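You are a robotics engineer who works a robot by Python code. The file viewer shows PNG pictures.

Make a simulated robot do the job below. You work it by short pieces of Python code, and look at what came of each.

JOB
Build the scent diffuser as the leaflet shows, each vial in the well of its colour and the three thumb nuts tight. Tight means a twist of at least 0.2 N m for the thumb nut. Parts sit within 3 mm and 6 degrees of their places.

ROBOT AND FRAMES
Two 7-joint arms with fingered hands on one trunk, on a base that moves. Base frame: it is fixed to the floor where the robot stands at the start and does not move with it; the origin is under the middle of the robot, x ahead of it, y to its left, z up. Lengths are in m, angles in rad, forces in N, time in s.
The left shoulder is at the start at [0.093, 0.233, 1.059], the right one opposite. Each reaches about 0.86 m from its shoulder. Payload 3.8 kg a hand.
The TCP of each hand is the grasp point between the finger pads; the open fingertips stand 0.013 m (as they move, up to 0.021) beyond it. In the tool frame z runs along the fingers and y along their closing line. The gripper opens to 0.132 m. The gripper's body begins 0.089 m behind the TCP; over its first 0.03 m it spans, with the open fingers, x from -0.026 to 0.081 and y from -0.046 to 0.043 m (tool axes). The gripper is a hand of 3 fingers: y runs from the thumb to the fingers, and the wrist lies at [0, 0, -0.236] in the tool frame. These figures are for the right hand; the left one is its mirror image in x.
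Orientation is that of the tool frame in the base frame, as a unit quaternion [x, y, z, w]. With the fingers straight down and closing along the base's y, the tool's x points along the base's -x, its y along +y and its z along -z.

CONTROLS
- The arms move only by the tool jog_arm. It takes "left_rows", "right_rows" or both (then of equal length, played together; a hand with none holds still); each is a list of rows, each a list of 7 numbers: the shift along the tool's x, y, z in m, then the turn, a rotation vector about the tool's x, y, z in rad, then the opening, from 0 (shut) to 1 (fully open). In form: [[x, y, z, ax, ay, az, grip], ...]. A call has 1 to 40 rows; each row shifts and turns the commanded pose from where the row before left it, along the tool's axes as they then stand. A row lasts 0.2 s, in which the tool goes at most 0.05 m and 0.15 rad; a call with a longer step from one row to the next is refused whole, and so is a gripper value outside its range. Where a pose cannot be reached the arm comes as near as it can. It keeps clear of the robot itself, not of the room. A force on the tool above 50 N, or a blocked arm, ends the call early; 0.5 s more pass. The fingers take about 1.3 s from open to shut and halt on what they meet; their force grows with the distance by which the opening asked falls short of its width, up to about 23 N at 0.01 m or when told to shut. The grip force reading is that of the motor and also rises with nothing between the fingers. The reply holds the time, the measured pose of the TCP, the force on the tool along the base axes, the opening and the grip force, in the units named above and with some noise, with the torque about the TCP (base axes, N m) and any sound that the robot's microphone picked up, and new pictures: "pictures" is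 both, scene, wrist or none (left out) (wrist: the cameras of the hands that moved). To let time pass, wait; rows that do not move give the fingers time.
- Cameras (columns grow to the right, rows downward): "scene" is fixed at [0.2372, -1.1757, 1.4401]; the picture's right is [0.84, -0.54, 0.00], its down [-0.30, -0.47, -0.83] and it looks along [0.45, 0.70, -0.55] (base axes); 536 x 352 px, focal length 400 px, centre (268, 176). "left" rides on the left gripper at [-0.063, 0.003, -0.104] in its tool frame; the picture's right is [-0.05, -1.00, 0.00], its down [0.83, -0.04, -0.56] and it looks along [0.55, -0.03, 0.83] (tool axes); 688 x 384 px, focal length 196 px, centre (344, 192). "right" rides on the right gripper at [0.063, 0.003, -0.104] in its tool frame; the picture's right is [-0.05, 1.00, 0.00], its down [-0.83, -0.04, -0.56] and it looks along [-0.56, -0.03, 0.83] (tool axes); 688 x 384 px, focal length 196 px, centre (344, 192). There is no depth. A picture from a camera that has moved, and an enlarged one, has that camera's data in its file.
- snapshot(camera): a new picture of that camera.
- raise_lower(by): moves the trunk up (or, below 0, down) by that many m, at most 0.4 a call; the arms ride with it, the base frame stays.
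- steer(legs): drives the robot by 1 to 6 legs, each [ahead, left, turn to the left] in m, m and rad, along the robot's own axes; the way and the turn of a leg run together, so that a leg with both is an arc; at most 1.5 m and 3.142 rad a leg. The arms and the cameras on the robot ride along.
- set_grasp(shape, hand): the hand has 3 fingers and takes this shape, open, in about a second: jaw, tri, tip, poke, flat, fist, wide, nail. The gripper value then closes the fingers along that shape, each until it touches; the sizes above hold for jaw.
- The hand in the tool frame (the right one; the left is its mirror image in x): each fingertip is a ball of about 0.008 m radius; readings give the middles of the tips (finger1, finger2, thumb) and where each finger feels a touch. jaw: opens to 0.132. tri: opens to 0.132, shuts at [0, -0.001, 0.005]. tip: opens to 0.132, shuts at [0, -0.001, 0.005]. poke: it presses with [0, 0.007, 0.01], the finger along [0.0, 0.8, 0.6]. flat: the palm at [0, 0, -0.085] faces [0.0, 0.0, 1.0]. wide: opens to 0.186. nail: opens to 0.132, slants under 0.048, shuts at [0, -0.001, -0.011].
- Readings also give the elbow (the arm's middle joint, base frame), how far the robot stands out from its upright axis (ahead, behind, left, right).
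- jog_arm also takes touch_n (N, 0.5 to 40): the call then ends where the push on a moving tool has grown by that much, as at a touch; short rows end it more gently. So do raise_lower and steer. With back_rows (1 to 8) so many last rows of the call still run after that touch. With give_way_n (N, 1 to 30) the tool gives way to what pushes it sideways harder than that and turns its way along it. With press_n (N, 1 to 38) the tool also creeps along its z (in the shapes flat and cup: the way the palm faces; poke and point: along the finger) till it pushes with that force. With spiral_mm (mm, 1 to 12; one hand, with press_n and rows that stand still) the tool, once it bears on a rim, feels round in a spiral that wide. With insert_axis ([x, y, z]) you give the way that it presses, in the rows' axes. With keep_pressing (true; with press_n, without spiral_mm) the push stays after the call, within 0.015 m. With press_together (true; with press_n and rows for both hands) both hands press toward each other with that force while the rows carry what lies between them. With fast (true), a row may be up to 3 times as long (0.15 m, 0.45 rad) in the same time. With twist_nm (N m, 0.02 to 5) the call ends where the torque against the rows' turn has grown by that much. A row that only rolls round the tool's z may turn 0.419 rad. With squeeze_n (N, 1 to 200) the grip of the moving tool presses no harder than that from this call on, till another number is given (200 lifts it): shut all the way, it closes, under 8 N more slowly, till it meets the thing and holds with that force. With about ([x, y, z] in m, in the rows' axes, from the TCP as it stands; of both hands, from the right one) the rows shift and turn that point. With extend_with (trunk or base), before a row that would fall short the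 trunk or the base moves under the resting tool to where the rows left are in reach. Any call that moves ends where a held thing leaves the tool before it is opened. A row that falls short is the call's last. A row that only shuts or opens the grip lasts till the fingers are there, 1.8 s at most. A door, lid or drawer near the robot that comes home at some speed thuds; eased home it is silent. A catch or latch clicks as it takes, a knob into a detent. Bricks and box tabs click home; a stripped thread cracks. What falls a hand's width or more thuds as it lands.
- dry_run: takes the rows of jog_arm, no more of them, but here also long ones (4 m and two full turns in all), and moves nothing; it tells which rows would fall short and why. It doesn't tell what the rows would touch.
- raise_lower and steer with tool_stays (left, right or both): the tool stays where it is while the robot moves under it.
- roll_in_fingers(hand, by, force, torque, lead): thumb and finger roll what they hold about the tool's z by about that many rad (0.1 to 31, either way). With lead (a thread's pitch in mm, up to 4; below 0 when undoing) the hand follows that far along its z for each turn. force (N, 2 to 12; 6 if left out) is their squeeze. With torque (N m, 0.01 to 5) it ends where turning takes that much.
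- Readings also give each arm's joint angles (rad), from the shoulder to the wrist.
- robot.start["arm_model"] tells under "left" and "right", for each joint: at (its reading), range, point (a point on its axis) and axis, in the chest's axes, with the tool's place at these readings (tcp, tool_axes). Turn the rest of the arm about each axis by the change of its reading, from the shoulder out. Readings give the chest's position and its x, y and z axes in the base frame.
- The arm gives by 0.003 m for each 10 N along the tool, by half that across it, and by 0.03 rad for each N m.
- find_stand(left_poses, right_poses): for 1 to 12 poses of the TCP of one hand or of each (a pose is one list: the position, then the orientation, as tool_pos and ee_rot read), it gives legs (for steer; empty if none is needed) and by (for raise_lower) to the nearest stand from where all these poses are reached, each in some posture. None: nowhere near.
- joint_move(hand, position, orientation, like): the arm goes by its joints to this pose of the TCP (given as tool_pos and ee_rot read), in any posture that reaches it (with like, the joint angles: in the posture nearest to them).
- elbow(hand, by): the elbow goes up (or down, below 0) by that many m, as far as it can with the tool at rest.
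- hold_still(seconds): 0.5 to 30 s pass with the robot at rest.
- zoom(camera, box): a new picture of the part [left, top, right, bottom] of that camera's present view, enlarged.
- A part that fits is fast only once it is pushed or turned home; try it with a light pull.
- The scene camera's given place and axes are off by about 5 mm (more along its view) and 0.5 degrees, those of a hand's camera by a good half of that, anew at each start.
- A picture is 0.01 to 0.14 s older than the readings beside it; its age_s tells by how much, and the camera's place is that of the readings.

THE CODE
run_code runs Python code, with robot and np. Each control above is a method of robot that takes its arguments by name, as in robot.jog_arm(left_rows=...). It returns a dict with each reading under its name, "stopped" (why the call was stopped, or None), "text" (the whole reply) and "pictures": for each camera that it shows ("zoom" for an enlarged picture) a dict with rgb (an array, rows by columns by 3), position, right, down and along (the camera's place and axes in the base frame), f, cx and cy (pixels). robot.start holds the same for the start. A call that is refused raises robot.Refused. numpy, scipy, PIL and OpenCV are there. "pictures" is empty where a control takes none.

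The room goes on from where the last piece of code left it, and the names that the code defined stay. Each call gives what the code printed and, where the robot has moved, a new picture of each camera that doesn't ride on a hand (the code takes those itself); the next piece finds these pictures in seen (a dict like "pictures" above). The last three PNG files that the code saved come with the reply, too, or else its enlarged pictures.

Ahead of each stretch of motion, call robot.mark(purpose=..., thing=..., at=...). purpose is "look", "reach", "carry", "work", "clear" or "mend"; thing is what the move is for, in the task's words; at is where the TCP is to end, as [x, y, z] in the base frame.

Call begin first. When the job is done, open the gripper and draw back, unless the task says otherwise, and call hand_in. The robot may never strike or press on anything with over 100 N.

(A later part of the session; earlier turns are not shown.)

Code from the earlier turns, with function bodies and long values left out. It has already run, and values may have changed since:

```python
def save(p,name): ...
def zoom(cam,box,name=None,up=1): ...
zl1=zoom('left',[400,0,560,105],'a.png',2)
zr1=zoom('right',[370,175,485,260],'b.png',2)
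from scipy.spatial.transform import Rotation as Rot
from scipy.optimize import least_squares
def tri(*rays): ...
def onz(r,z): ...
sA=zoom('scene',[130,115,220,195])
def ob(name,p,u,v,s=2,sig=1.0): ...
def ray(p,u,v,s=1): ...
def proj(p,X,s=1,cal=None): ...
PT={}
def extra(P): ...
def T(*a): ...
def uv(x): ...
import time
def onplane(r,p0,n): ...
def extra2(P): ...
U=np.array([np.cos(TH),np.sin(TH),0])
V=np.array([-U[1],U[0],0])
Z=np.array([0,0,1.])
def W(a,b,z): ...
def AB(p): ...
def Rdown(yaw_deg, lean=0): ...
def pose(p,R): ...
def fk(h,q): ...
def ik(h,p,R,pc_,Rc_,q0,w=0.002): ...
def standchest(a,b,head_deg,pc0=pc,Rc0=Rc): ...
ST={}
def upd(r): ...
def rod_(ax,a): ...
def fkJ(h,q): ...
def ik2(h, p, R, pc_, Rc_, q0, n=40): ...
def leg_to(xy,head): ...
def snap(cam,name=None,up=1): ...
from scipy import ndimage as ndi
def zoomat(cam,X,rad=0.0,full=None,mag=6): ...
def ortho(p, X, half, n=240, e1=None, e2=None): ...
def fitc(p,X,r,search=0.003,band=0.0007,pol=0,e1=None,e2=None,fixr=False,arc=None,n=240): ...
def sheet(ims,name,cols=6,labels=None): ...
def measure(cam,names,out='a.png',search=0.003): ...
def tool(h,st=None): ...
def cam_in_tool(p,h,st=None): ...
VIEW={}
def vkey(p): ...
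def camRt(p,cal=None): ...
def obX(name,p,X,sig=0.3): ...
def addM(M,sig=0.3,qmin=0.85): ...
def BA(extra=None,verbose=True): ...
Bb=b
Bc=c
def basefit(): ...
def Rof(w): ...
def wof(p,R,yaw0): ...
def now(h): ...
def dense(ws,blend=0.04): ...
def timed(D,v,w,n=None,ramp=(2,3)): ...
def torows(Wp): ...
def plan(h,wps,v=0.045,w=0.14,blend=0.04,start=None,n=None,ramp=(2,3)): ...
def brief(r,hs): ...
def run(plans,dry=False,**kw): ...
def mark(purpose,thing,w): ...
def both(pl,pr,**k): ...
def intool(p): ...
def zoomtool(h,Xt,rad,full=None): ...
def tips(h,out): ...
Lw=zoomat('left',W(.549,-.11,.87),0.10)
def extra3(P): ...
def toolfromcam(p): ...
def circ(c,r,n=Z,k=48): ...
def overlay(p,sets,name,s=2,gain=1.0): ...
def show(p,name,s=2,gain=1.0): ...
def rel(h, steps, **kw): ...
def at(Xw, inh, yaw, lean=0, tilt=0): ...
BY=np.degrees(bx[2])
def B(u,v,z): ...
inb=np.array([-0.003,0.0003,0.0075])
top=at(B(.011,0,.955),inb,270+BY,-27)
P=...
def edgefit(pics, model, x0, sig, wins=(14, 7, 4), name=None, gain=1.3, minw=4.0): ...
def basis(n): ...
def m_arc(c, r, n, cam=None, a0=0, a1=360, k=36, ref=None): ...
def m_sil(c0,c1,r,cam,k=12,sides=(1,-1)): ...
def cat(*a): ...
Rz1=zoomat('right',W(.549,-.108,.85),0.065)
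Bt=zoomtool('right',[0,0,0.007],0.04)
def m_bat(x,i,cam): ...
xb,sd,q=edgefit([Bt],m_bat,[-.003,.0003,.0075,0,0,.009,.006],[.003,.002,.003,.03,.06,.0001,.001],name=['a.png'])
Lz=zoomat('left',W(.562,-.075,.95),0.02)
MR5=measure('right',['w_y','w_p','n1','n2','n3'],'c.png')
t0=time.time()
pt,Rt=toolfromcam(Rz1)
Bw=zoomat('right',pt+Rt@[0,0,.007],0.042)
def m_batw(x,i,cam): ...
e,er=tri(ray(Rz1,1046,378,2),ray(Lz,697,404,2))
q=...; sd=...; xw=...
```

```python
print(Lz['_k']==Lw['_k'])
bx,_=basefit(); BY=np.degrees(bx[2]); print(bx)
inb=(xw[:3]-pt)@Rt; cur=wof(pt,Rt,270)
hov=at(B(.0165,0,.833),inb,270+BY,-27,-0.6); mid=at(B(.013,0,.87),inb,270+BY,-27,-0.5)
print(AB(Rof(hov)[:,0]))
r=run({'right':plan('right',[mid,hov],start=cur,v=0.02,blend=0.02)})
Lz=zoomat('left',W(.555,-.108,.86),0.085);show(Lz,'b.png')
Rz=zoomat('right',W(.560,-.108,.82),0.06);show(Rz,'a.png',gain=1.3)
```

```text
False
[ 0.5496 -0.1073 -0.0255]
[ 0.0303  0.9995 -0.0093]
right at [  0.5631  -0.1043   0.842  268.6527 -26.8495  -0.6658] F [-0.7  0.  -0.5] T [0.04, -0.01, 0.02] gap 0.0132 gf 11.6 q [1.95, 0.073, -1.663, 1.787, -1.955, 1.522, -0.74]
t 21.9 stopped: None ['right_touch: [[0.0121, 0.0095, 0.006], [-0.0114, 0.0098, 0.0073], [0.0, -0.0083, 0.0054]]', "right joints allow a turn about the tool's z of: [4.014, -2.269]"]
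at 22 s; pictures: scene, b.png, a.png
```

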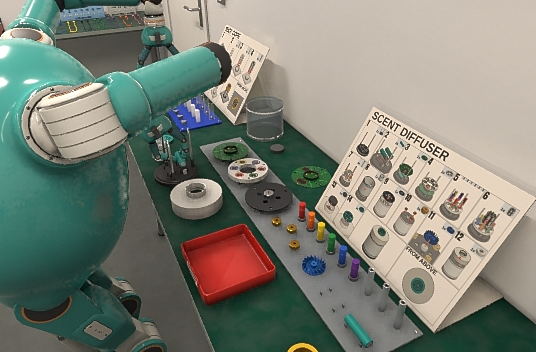

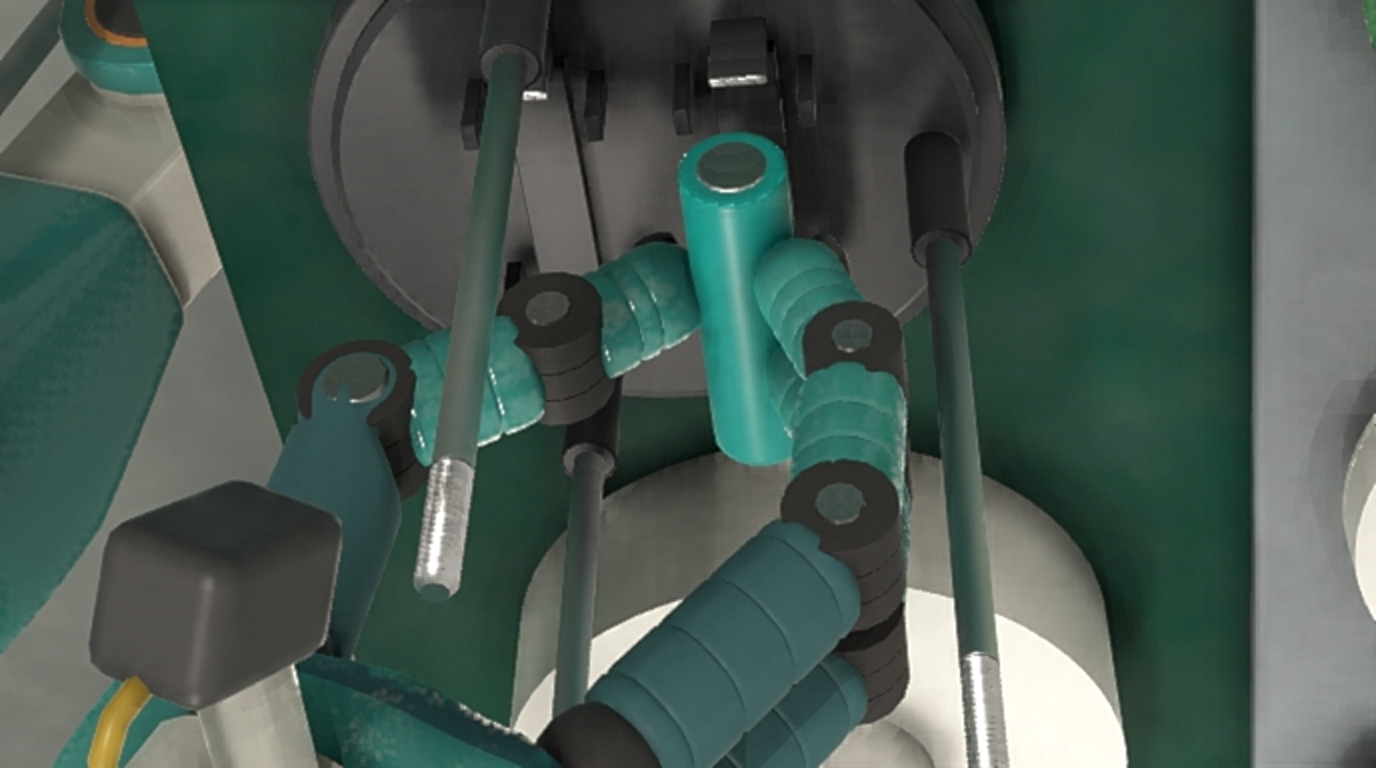

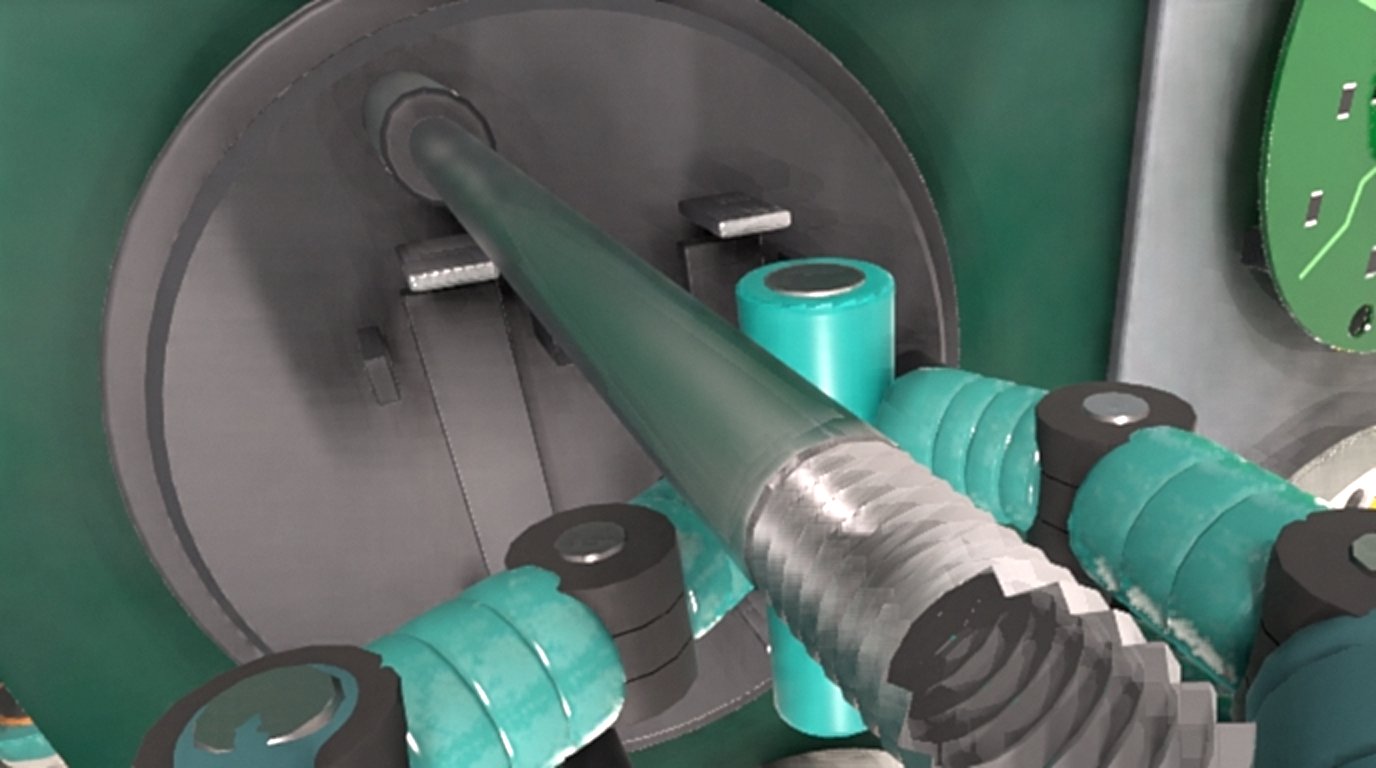

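```python
def Bw_(u,v,z): return W(*B(u,v,z))
RODS={'A':(0.052*np.cos(np.radians(110)),0.052*np.sin(np.radians(110))),'B':(0.052*np.cos(np.radians(110)),-0.052*np.sin(np.radians(110))),'C':(0.052,0.)}
def m_rim(x,i,cam):
    c=Bw_(x[0],x[1],0)
    return cat(m_arc(c+Z*x[3],x[2],Z,cam,100,260,40),m_arc(c+Z*x[5],x[4],Z,cam,-80,80,40),m_arc(c+Z*x[7],x[6],Z,cam,-80,80,40))
for p in (Rz1,):
    overlay(p,[circ(Bw_(0,0,.7975),.0715,k=120),circ(Bw_(0,0,.8005),.066,k=120),circ(Bw_(0,0,.7975),.066,k=120)],'a.png',gain=1.5)
overlay(sA,[circ(Bw_(0,0,.7975),.0715,k=120),circ(Bw_(0,0,.8005),.066,k=120),circ(Bw_(0,0,.785),.0715,k=120)],'b.png',gain=1.8)
```

```text
at 22 s; pictures: a.png, b.png
```

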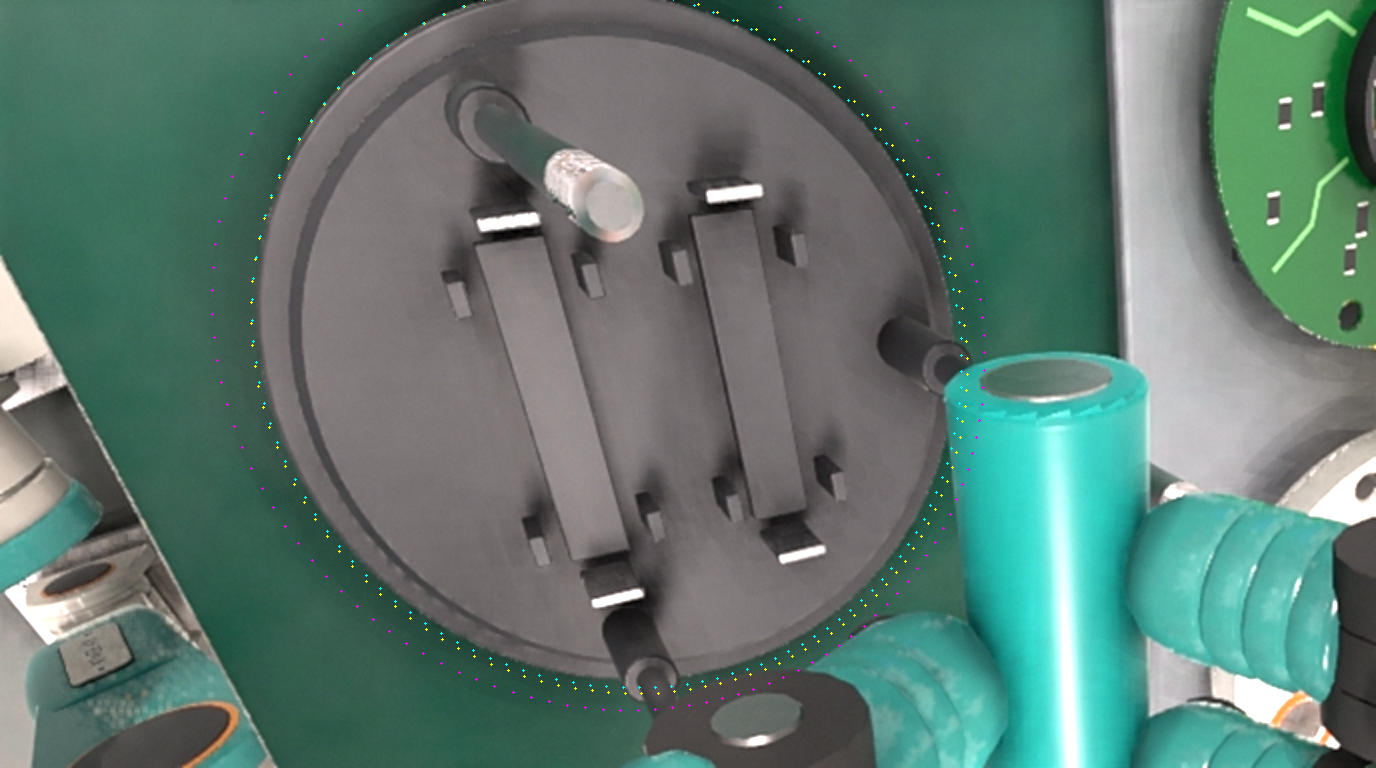

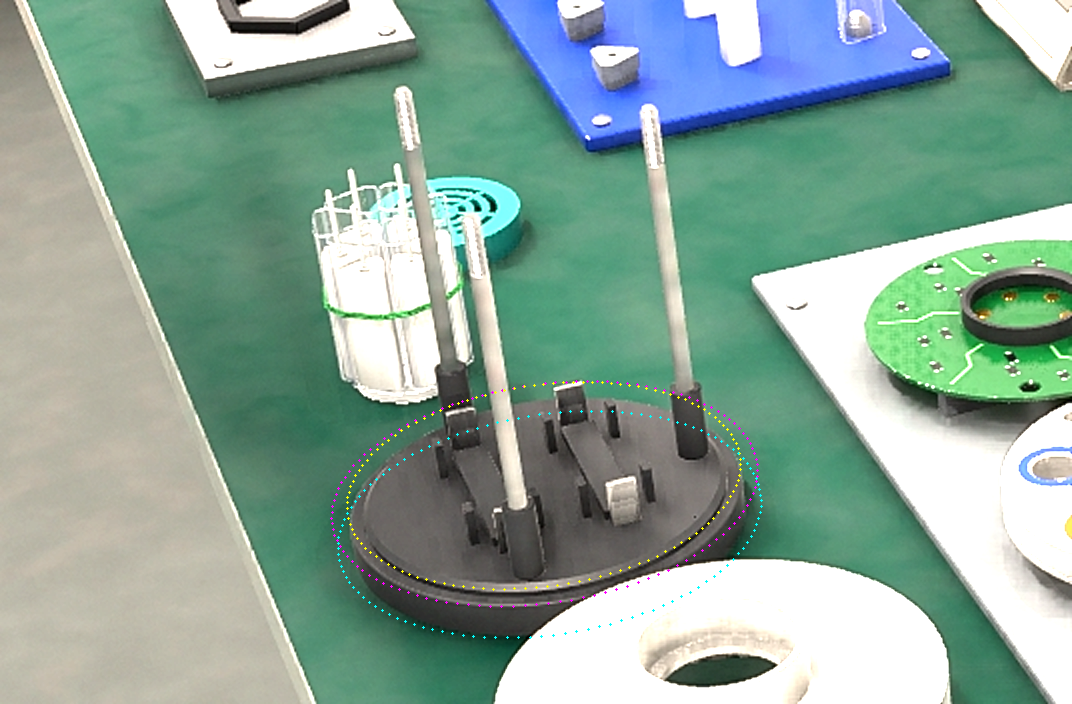

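```python
def m_rim(x,i,cam):
    c=Bw_(x[0],x[1],0)
    return cat(m_arc(c+Z*x[3],x[2],Z,cam,*((100,260) if i in(0,1,2) else (70,110)),40),m_arc(c+Z*x[5],x[4],Z,cam,0,360,60))
xr,sd,q=edgefit([Rz1,Bb,zr1,Bc,sA],m_rim,[0,0,.066,.794,.059,.8005],[.0003,.0003,.001,.002,.001,.001],wins=(6,4,3),name=['a.png','b.png',None,'c.png',None],minw=1.0)
print(xr,sd,q)
```

```text
[ 0.0002 -0.0001  0.0659  0.7936  0.0592  0.7984] [0.0001 0.0001 0.0002 0.0003 0.0001 0.0001] (0.73, 0.41)
at 22 s; pictures: a.png, b.png, c.png
```

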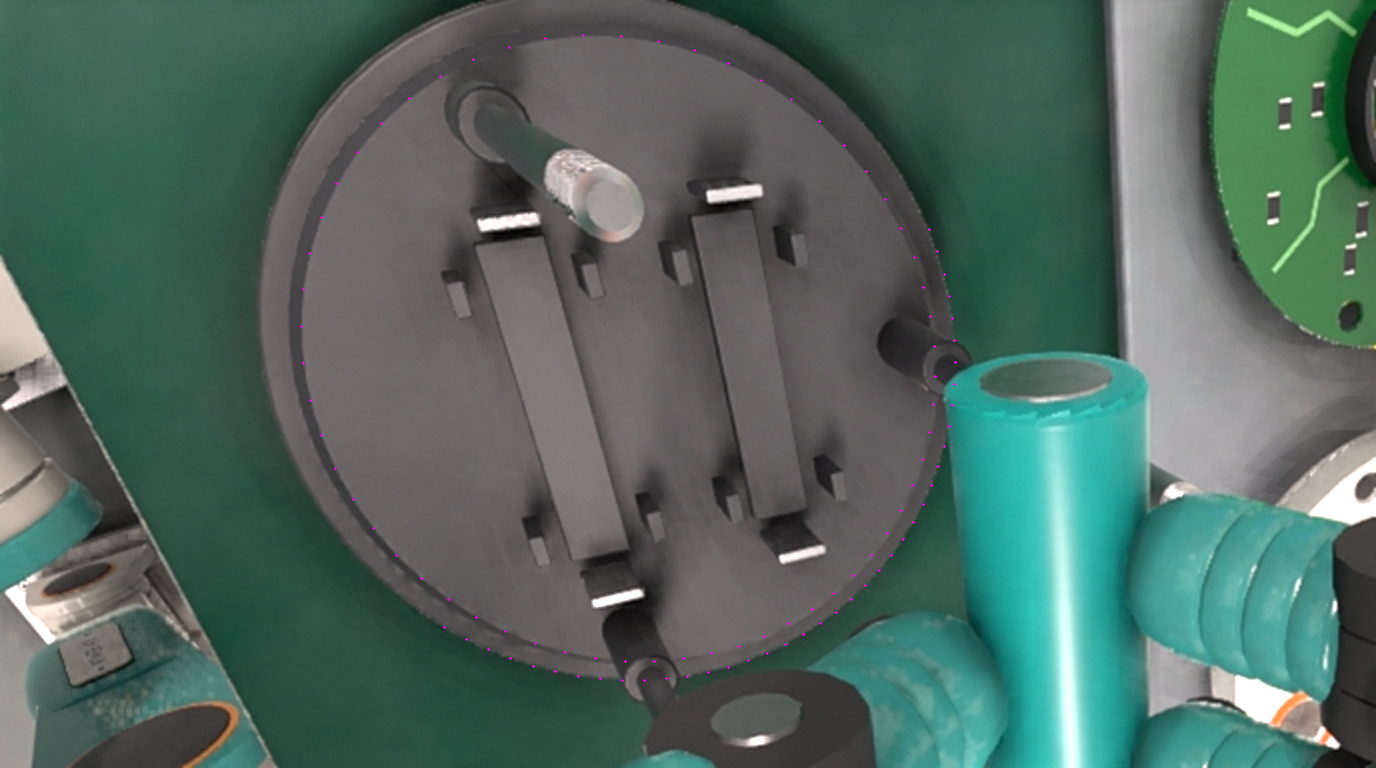

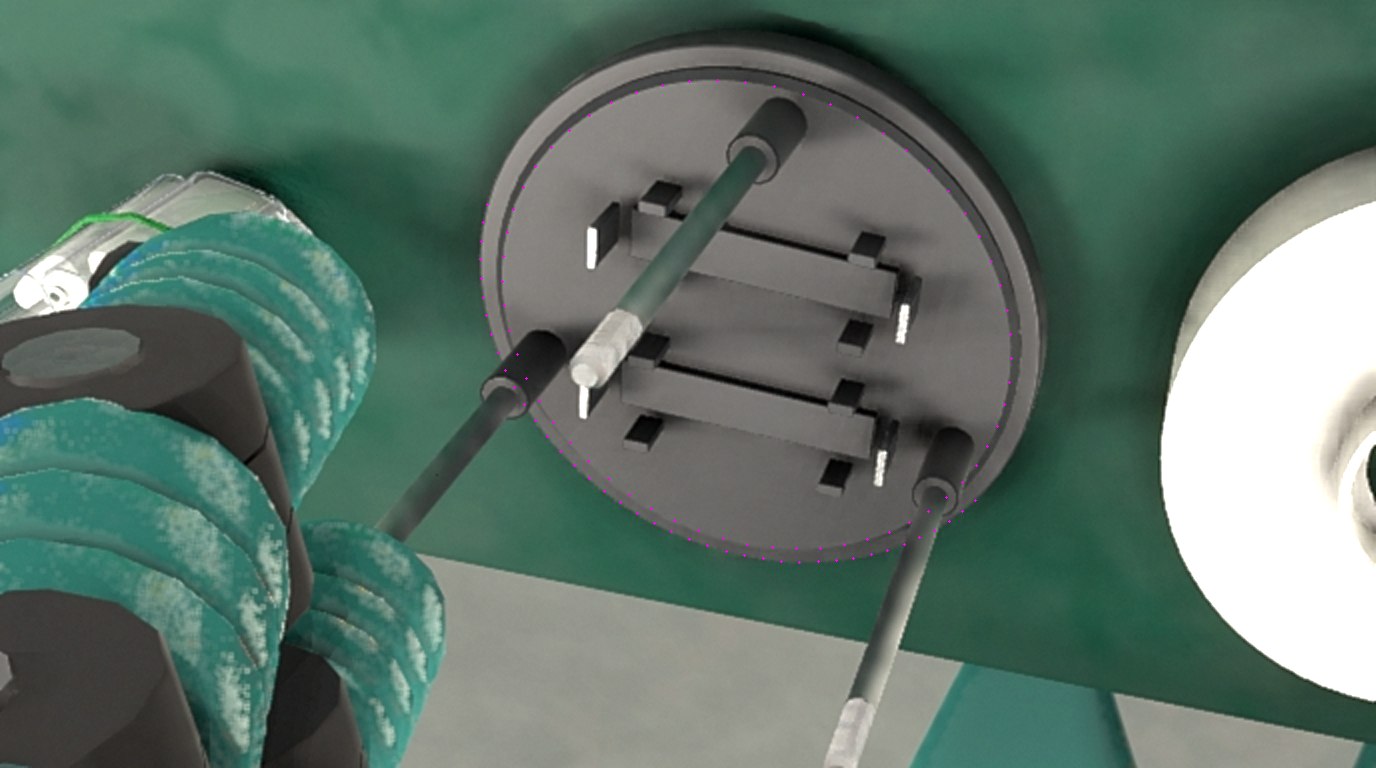

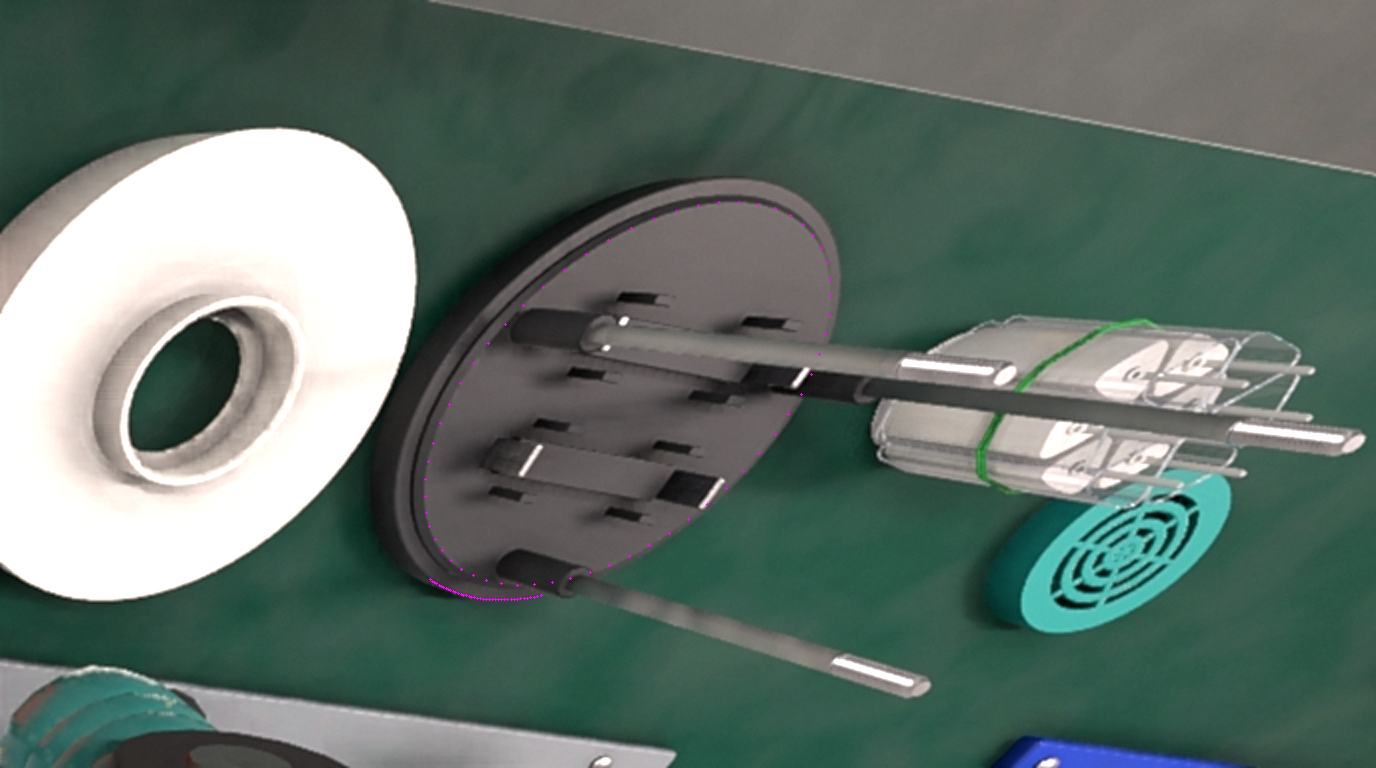

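```python
def g_rods(cam,z0=.829,z1=.926,ks='ABC',k=14): return cat(*[m_sil(Bw_(*RODS[c],z0),Bw_(*RODS[c],z1),.003,cam,k) for c in ks])
def g_base(cam): 
    c=Bw_(0,0,0)
    return cat(m_arc(c+Z*.7936,.0659,Z,cam,100,260,30),m_arc(c+Z*.7984,.0592,Z,cam,0,360,60),*[m_arc(Bw_(*RODS[k],PT['col'+k][2]),.0052,Z,cam,0,360,14) for k in'ABC'],*[m_sil(Bw_(*RODS[k],.802),Bw_(*RODS[k],.823),.0052,cam,5) for k in'ABC'])
def localize(pics,geom,name=None,wins=(12,6,3),minw=1.5,pre=None):
    p=pics[0]; R,t=camRt(p); k=p['_k']
    if pre is not None: VIEW[k]=np.array(pre); R,t=camRt(p)
    def model(x,i,cam):
        P,N,T_=geom(cam,i); return t+((P-t)@R-x[:3])@Rot.from_rotvec(x[3:]).as_matrix()@R.T,N,T_
    x,sd,q=edgefit(pics,model,np.zeros(6),[.0012]*3+[.0016]*3,wins=wins,name=name,minw=minw)
    VIEW[k]=VIEW.get(k,np.zeros(6))+x
    print('view',p['cam'],(VIEW[k]*1000).round(2),'sd',(sd*1000).round(2),q)
localize([Lz],lambda c,i:cat(g_base(c),g_rods(c)),name=['b.png'])
localize([Rz],lambda c,i:cat(g_base(c),g_rods(c,.829,.90,'A')),name=['a.png'],wins=(16,8,4,3))
def Bc_(X): 
    d=AB(X)-[bx[0],bx[1],0]; c,s=np.cos(bx[2]),np.sin(bx[2]); return np.array([c*d[0]+s*d[1],-s*d[0]+c*d[1],d[2]])
e,er=tri(ray(Rz,813,278,2),ray(Lz,731,167,2));print('end',Bc_(e),er)
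e2,er=tri(ray(Rz,755,225,2),ray(Lz,738,78,2));print('clip',Bc_(e2),er,Bc_(PT['h2p']),Bc_(PT['h2m']))
pt,Rt=toolfromcam(Rz);print(wof(pt,Rt,270),now('right'),(e-pt)@Rt)
```

```text
view left [-0.06 -0.5  -0.19  0.08  0.26  0.37] sd [0.4  0.57 0.55 1.31 0.94 1.23] (0.52, 0.52)
view right [-0.26 -0.4  -1.04 -0.11 -0.36 -0.45] sd [0.18 0.19 0.17 1.15 1.11 1.34] (0.43, 0.47)
end [0.0179 0.032  0.8337] [0. 0.]
clip [0.0192 0.0341 0.8135] [0.0002 0.0002] [0.019  0.0343 0.8147] [ 0.0191 -0.0345  0.8148]
[  0.5625  -0.1052   0.8425 268.7179 -26.782   -0.6534] [  0.5631  -0.1043   0.842  268.6527 -26.8495  -0.6658] [0.0297 0.0006 0.0098]
at 22 s; pictures: b.png, a.png
```

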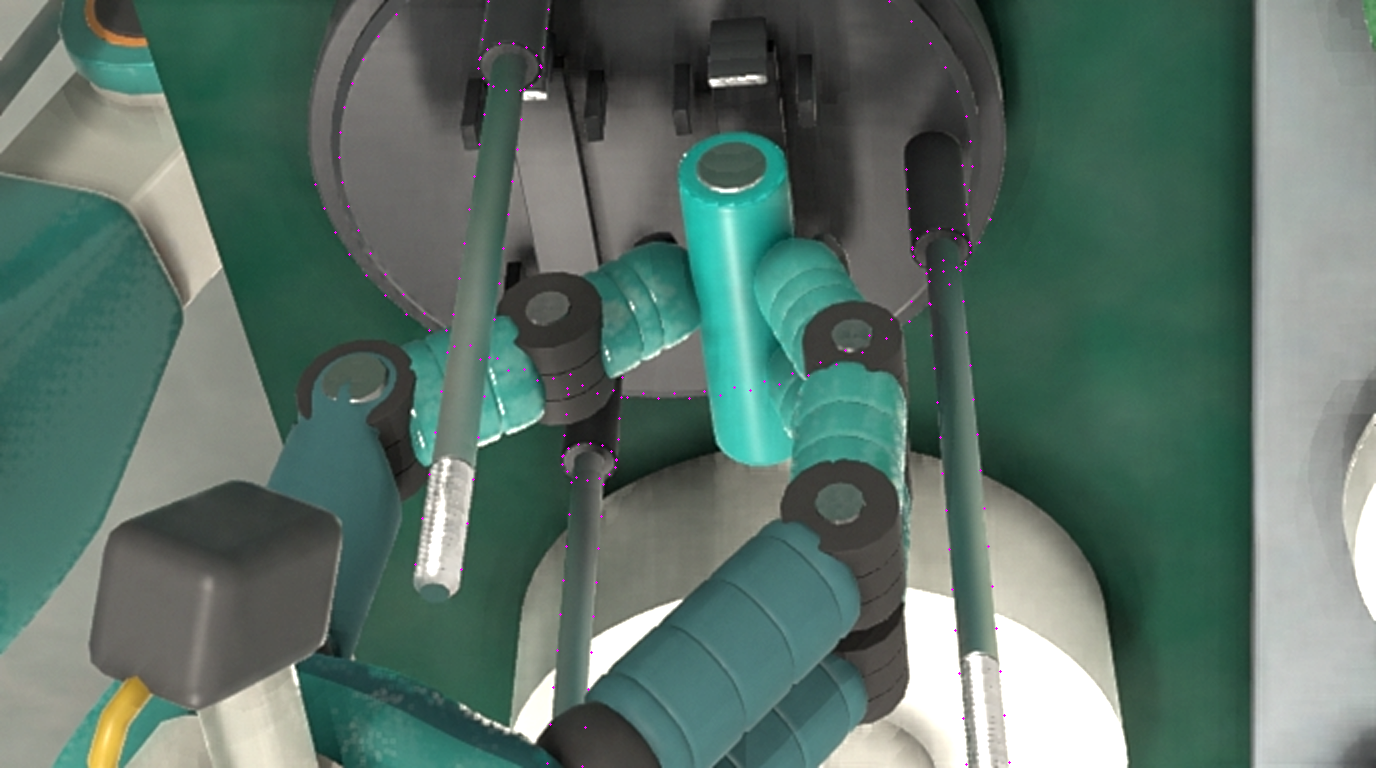

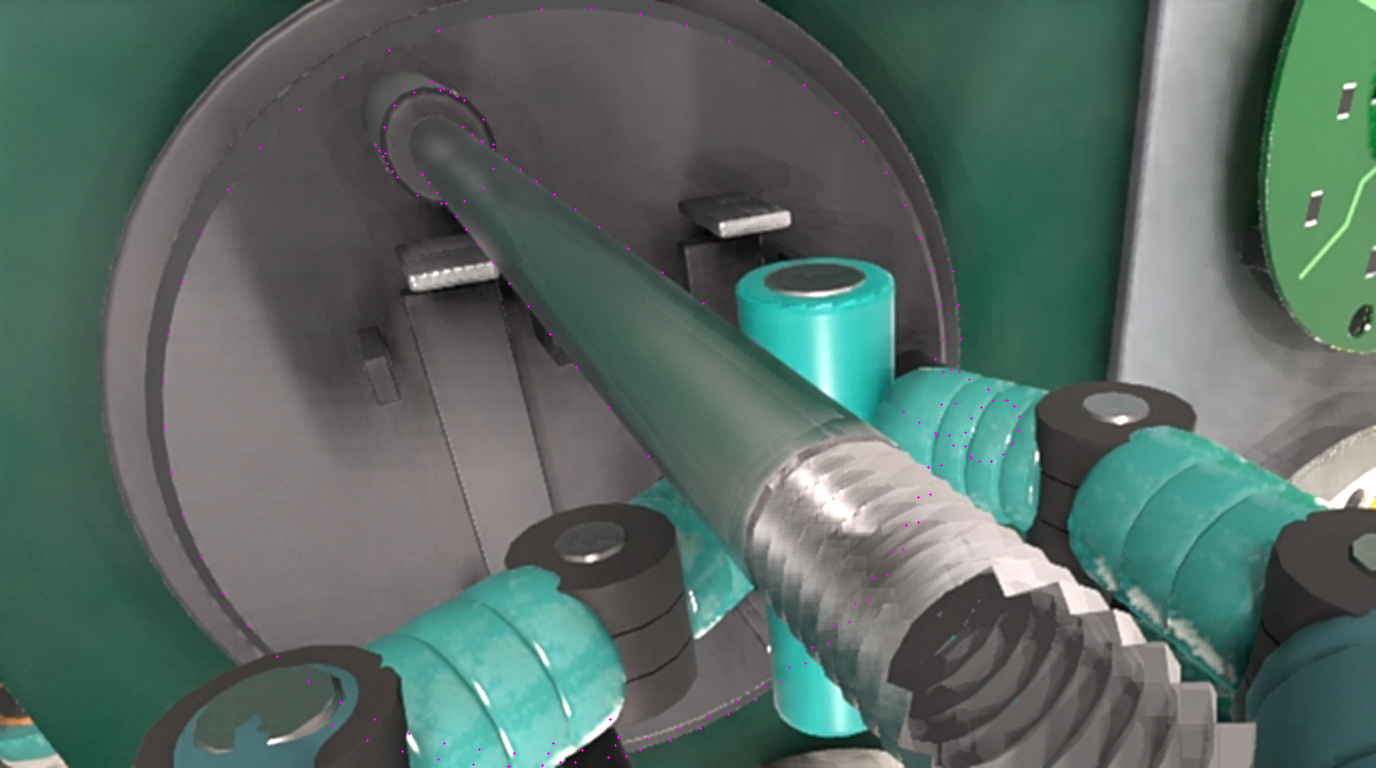

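```python
print({n:round(PT[n][2],4) for n in('rodA','colA','h2p','w_y','pA','mA','n1','b2m','v_r','sp1','screw1')}, 'bed',Bc_(tri(ray(zr1,528,281,2),ray(zl1,795,495,2))[0]))
r=rel('right',[[0.0011,0.0004,-0.005,0,0]]+[[0,0,-0.004,0,0]]*3+[[0,0,-0.002,0,0]]*4,touch_n=4)
Lz=zoomat('left',W(.555,-.108,.86),0.085);show(Lz,'b.png')
Rz=zoomat('right',W(.565,-.108,.81),0.05);show(Rz,'a.png',gain=1.3)
```

```text
{'rodA': np.float64(0.9302), 'colA': np.float64(0.8238), 'h2p': np.float64(0.8147), 'w_y': np.float64(0.811), 'pA': np.float64(0.8001), 'mA': np.float64(0.802), 'n1': np.float64(0.8001), 'b2m': np.float64(0.7952), 'v_r': np.float64(0.8353), 'sp1': np.float64(0.8557), 'screw1': np.float64(0.7873)} bed [-0.0241 -0.0298  0.8024]
right at [  0.5632  -0.1038   0.8279 268.7464 -26.8314  -0.6877] F [-0.9 -0.7  1.8] T [-0.02, 0.0, 0.05] gap 0.0127 gf 5.5 q [1.927, 0.059, -1.691, 1.765, -1.979, 1.503, -0.738]
t 23.5 stopped: stopped in row 5 (right hand): the force on the tool changed by as much as was asked; the commanded pose now lies on the row's line, as far along as the tool got ['right_touch: [[0.0121, 0.0099, 0.0076], [-0.0106, 0.0078, 0.0077], [-0.0004, -0.0082, 0.0071]]', "right joints allow a turn about the tool's z of: [4.014, -2.269]", "stopped in row 5 (right hand): the force on the tool changed by as much as was asked; the commanded pose now lies on the row's line, as far along as the tool got"]
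at 24 s; pictures: scene, b.png, a.png
```

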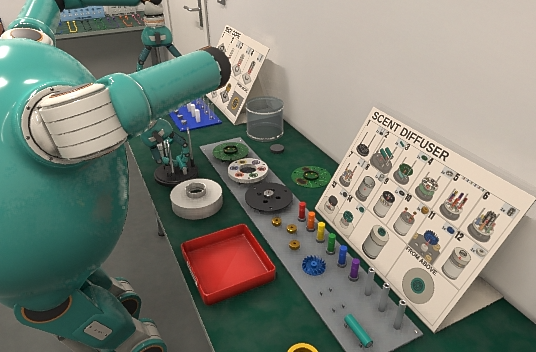

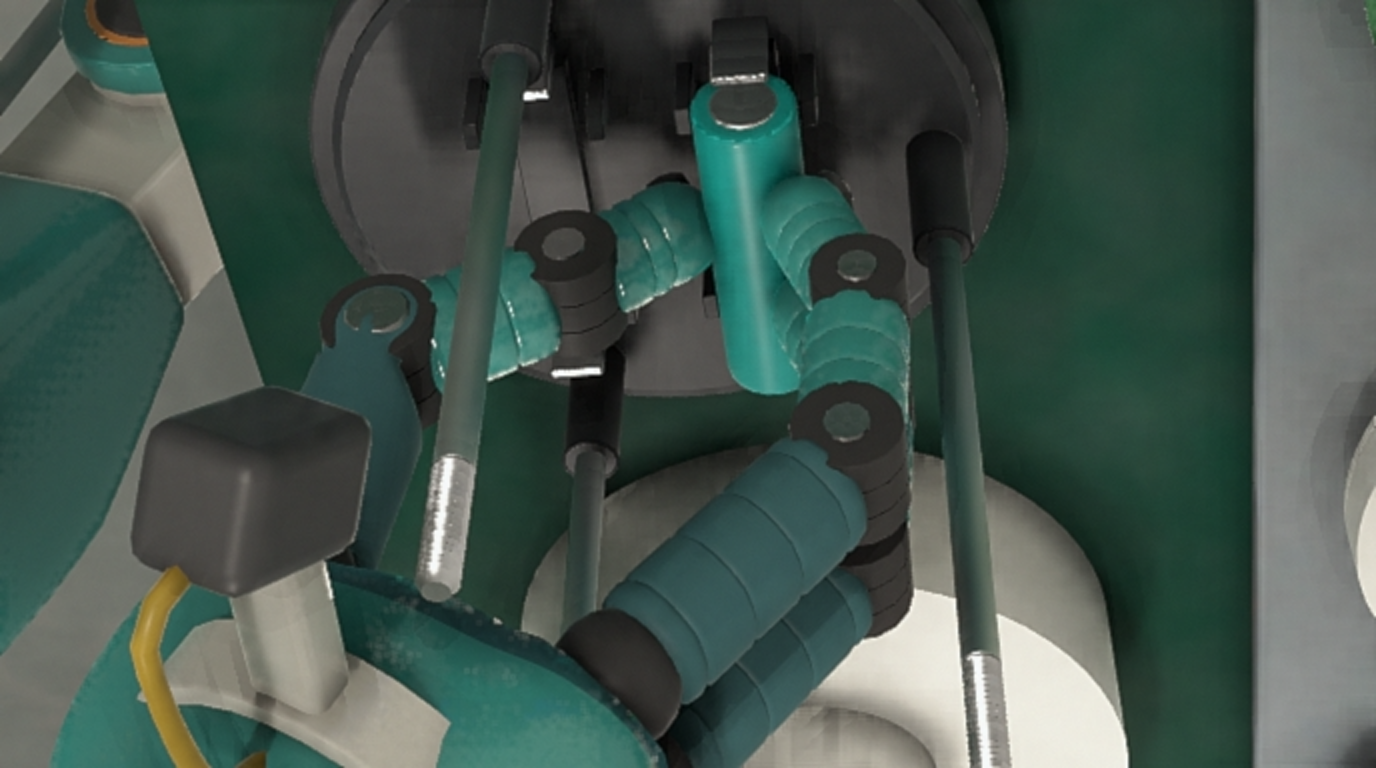

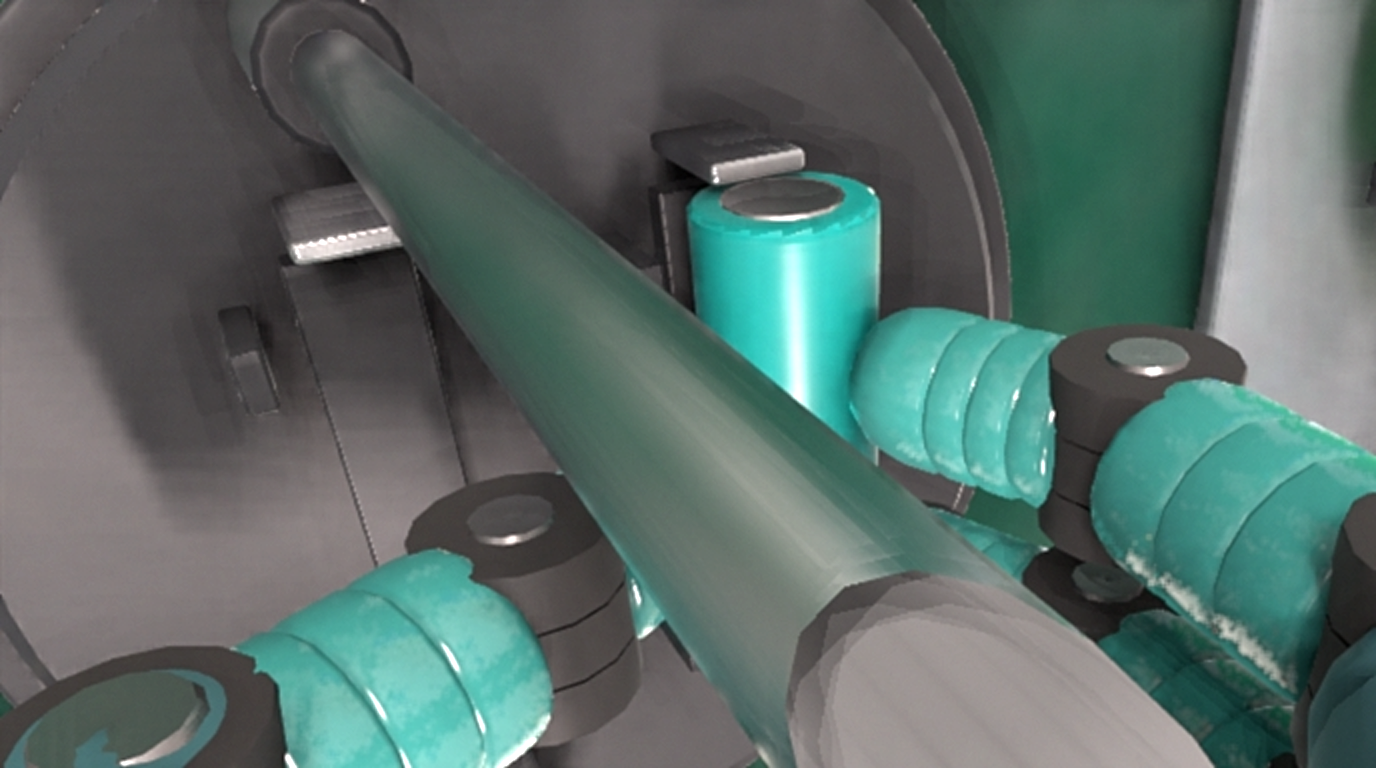

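```python
localize([Lz],lambda c,i:cat(g_base(c),g_rods(c)))
Rz0=zoomat('right',W(.560,-.108,.80),0.07)
localize([Rz0],lambda c,i:cat(g_base(c),g_rods(c,.829,.88,'A')),name=['c.png'],wins=(16,8,4,3))
e,er=tri(ray(Rz,782,199,2),ray(Lz,743,105,2));print('end',Bc_(e),er)
e2,er=tri(ray(Rz,759,167,2),ray(Lz,740,77,2));print('clip',Bc_(e2),er)
def m_batw(x,i,cam):
    c=x[:3]; n=V+x[3]*U+x[4]*Z;n/=np.linalg.norm(n); r=.009; L=.0324
    if i==0: return cat(m_sil(c+n*.019,c+n*.030,r,cam,10),m_arc(c+n*L,.006,n,cam,k=24))
    return cat(m_sil(c+n*.018,c+n*.030,r,cam,6),m_sil(c-n*.030,c-n*.012,r,cam,8,sides=(-1,)),m_arc(c+n*L,.006,n,cam,k=24),m_arc(c-n*(L-.0008),r-0.0002,n,cam,-50,50,14))
xw,sd,q=edgefit([Rz,Lz],m_batw,[*(e-0.0324*V),0.025,0],[.002,.002,.002,.03,.1],wins=(8,4,3),name=['a.png','b.png'])
print(Bc_(xw[:3]),xw[3:],sd,q)
pt,Rt=toolfromcam(Rz);print(wof(pt,Rt,270),(xw[:3]-pt)@Rt,ST['right_fingertips'])
```

```text
view left [ 0.04 -0.4  -0.09  0.06 -0.12  0.28] sd [0.39 0.57 0.54 1.3  0.94 1.24] (0.53, 0.5)
view right [-0.26  0.28 -0.1  -0.49 -0.59 -0.42] sd [0.18 0.19 0.19 1.28 1.17 1.45] (0.35, 0.57)
end [0.0196 0.0322 0.8188] [0.0002 0.0002]
clip [0.0194 0.0343 0.814 ] [0.0004 0.0004]
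[0.0193 0.0002 0.8181] [0.0321 0.0328] [0.0001 0.0002 0.0002 0.0046 0.0054] (0.64, 0.46)
[  0.564   -0.1048   0.8284 268.737  -26.783   -0.5731] [-0.0026 -0.0002  0.0115] [[0.0122, 0.014, 0.0038], [-0.0118, 0.0123, 0.0049], [0.0004, -0.0138, 0.0033]]
at 24 s; pictures: c.png, a.png, b.png
```

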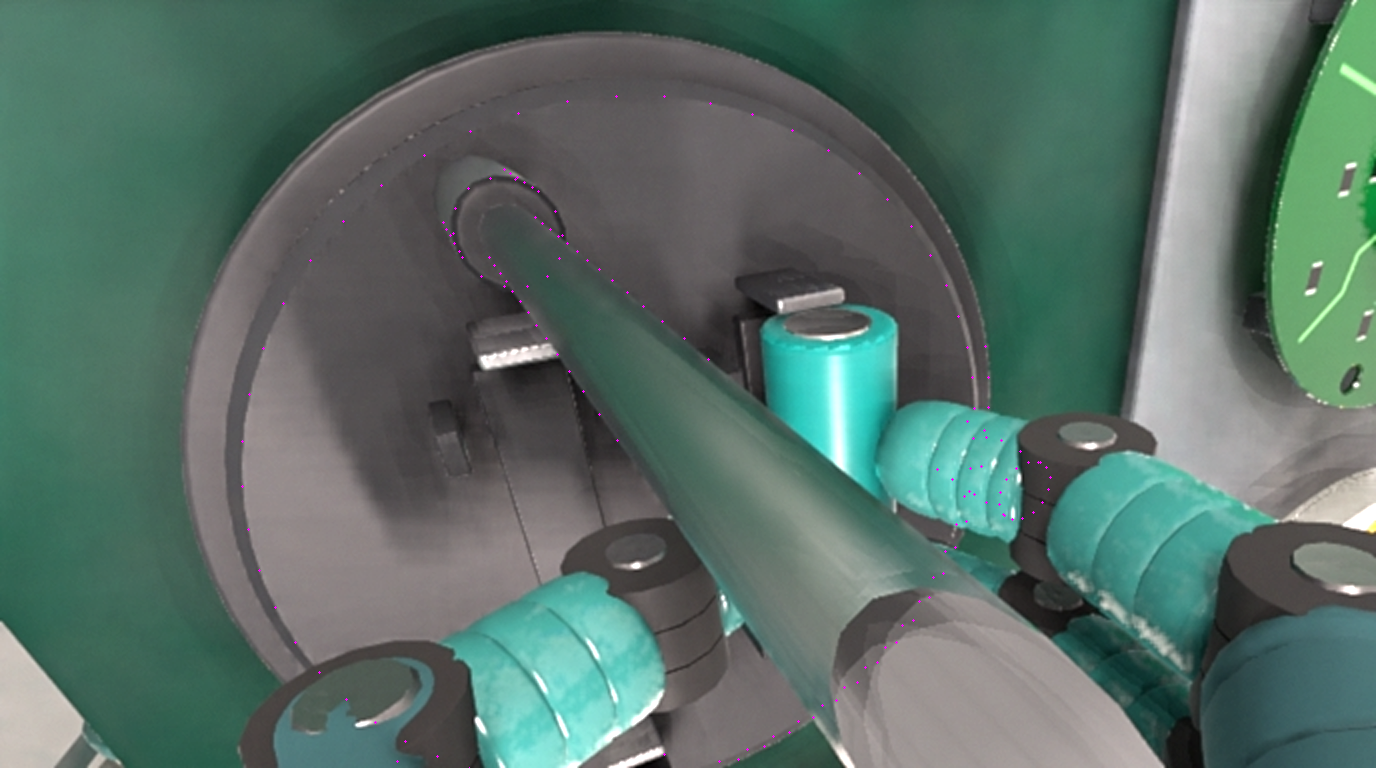

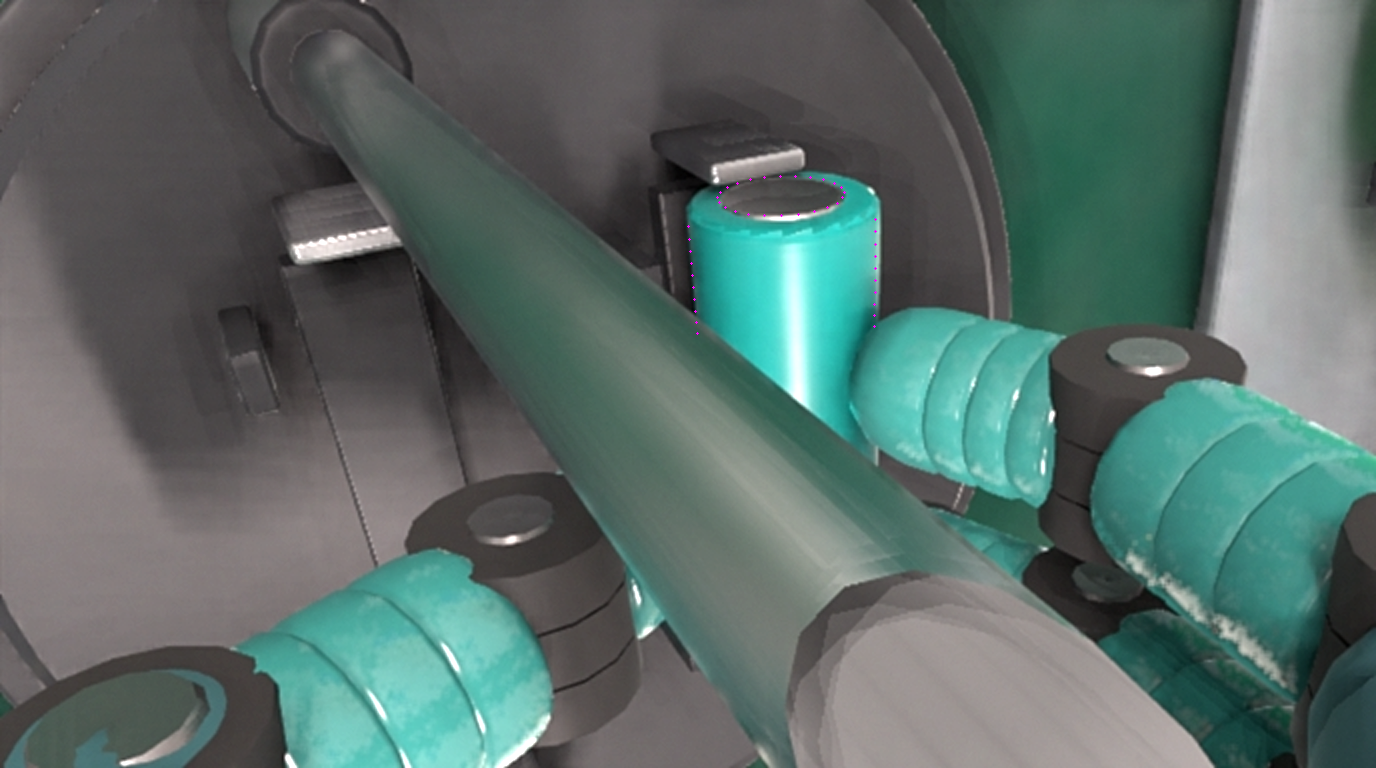

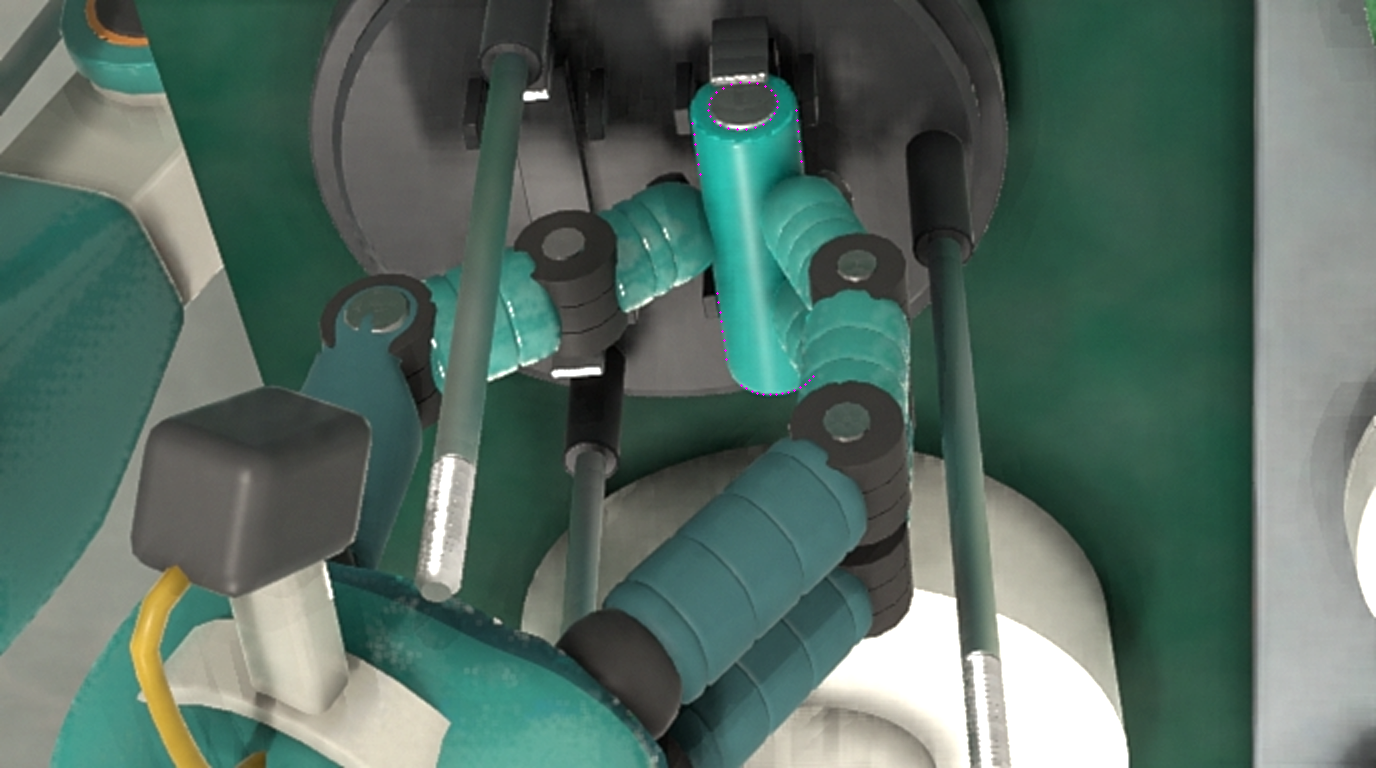

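```python
mark('work','battery',at(B(.019,0,.8114),[-.0026,0,.0115],270+BY,-27))
r=rel('right',[[-0.0001,0,-0.002,0,0]]*5,touch_n=12)
print(r['right_fingertips'])
Lz=zoomat('left',W(.555,-.108,.86),0.085);show(Lz,'b.png')
Rz=zoomat('right',W(.565,-.108,.81),0.05);show(Rz,'a.png',gain=1.3)
```

```text
right at [  0.5641  -0.1035   0.8187 268.6493 -27.164   -0.6436] F [ 0.9 -0.9  9.1] T [-0.03, -0.07, -0.01] gap 0.0153 gf 9.3 q [1.915, 0.044, -1.707, 1.751, -1.995, 1.497, -0.731]
t 25.0 stopped: None ['right_touch: [[0.0115, 0.011, 0.0061], [-0.0123, 0.0102, 0.0068], [-0.0007, -0.0059, 0.0047]]', "right joints allow a turn about the tool's z of: [4.189, -2.269]"]
[[0.0115, 0.0176, 0.0051], [-0.0119, 0.0156, 0.0054], [-0.0005, -0.0135, 0.0028]]
at 25 s; pictures: scene, b.png, a.png
```

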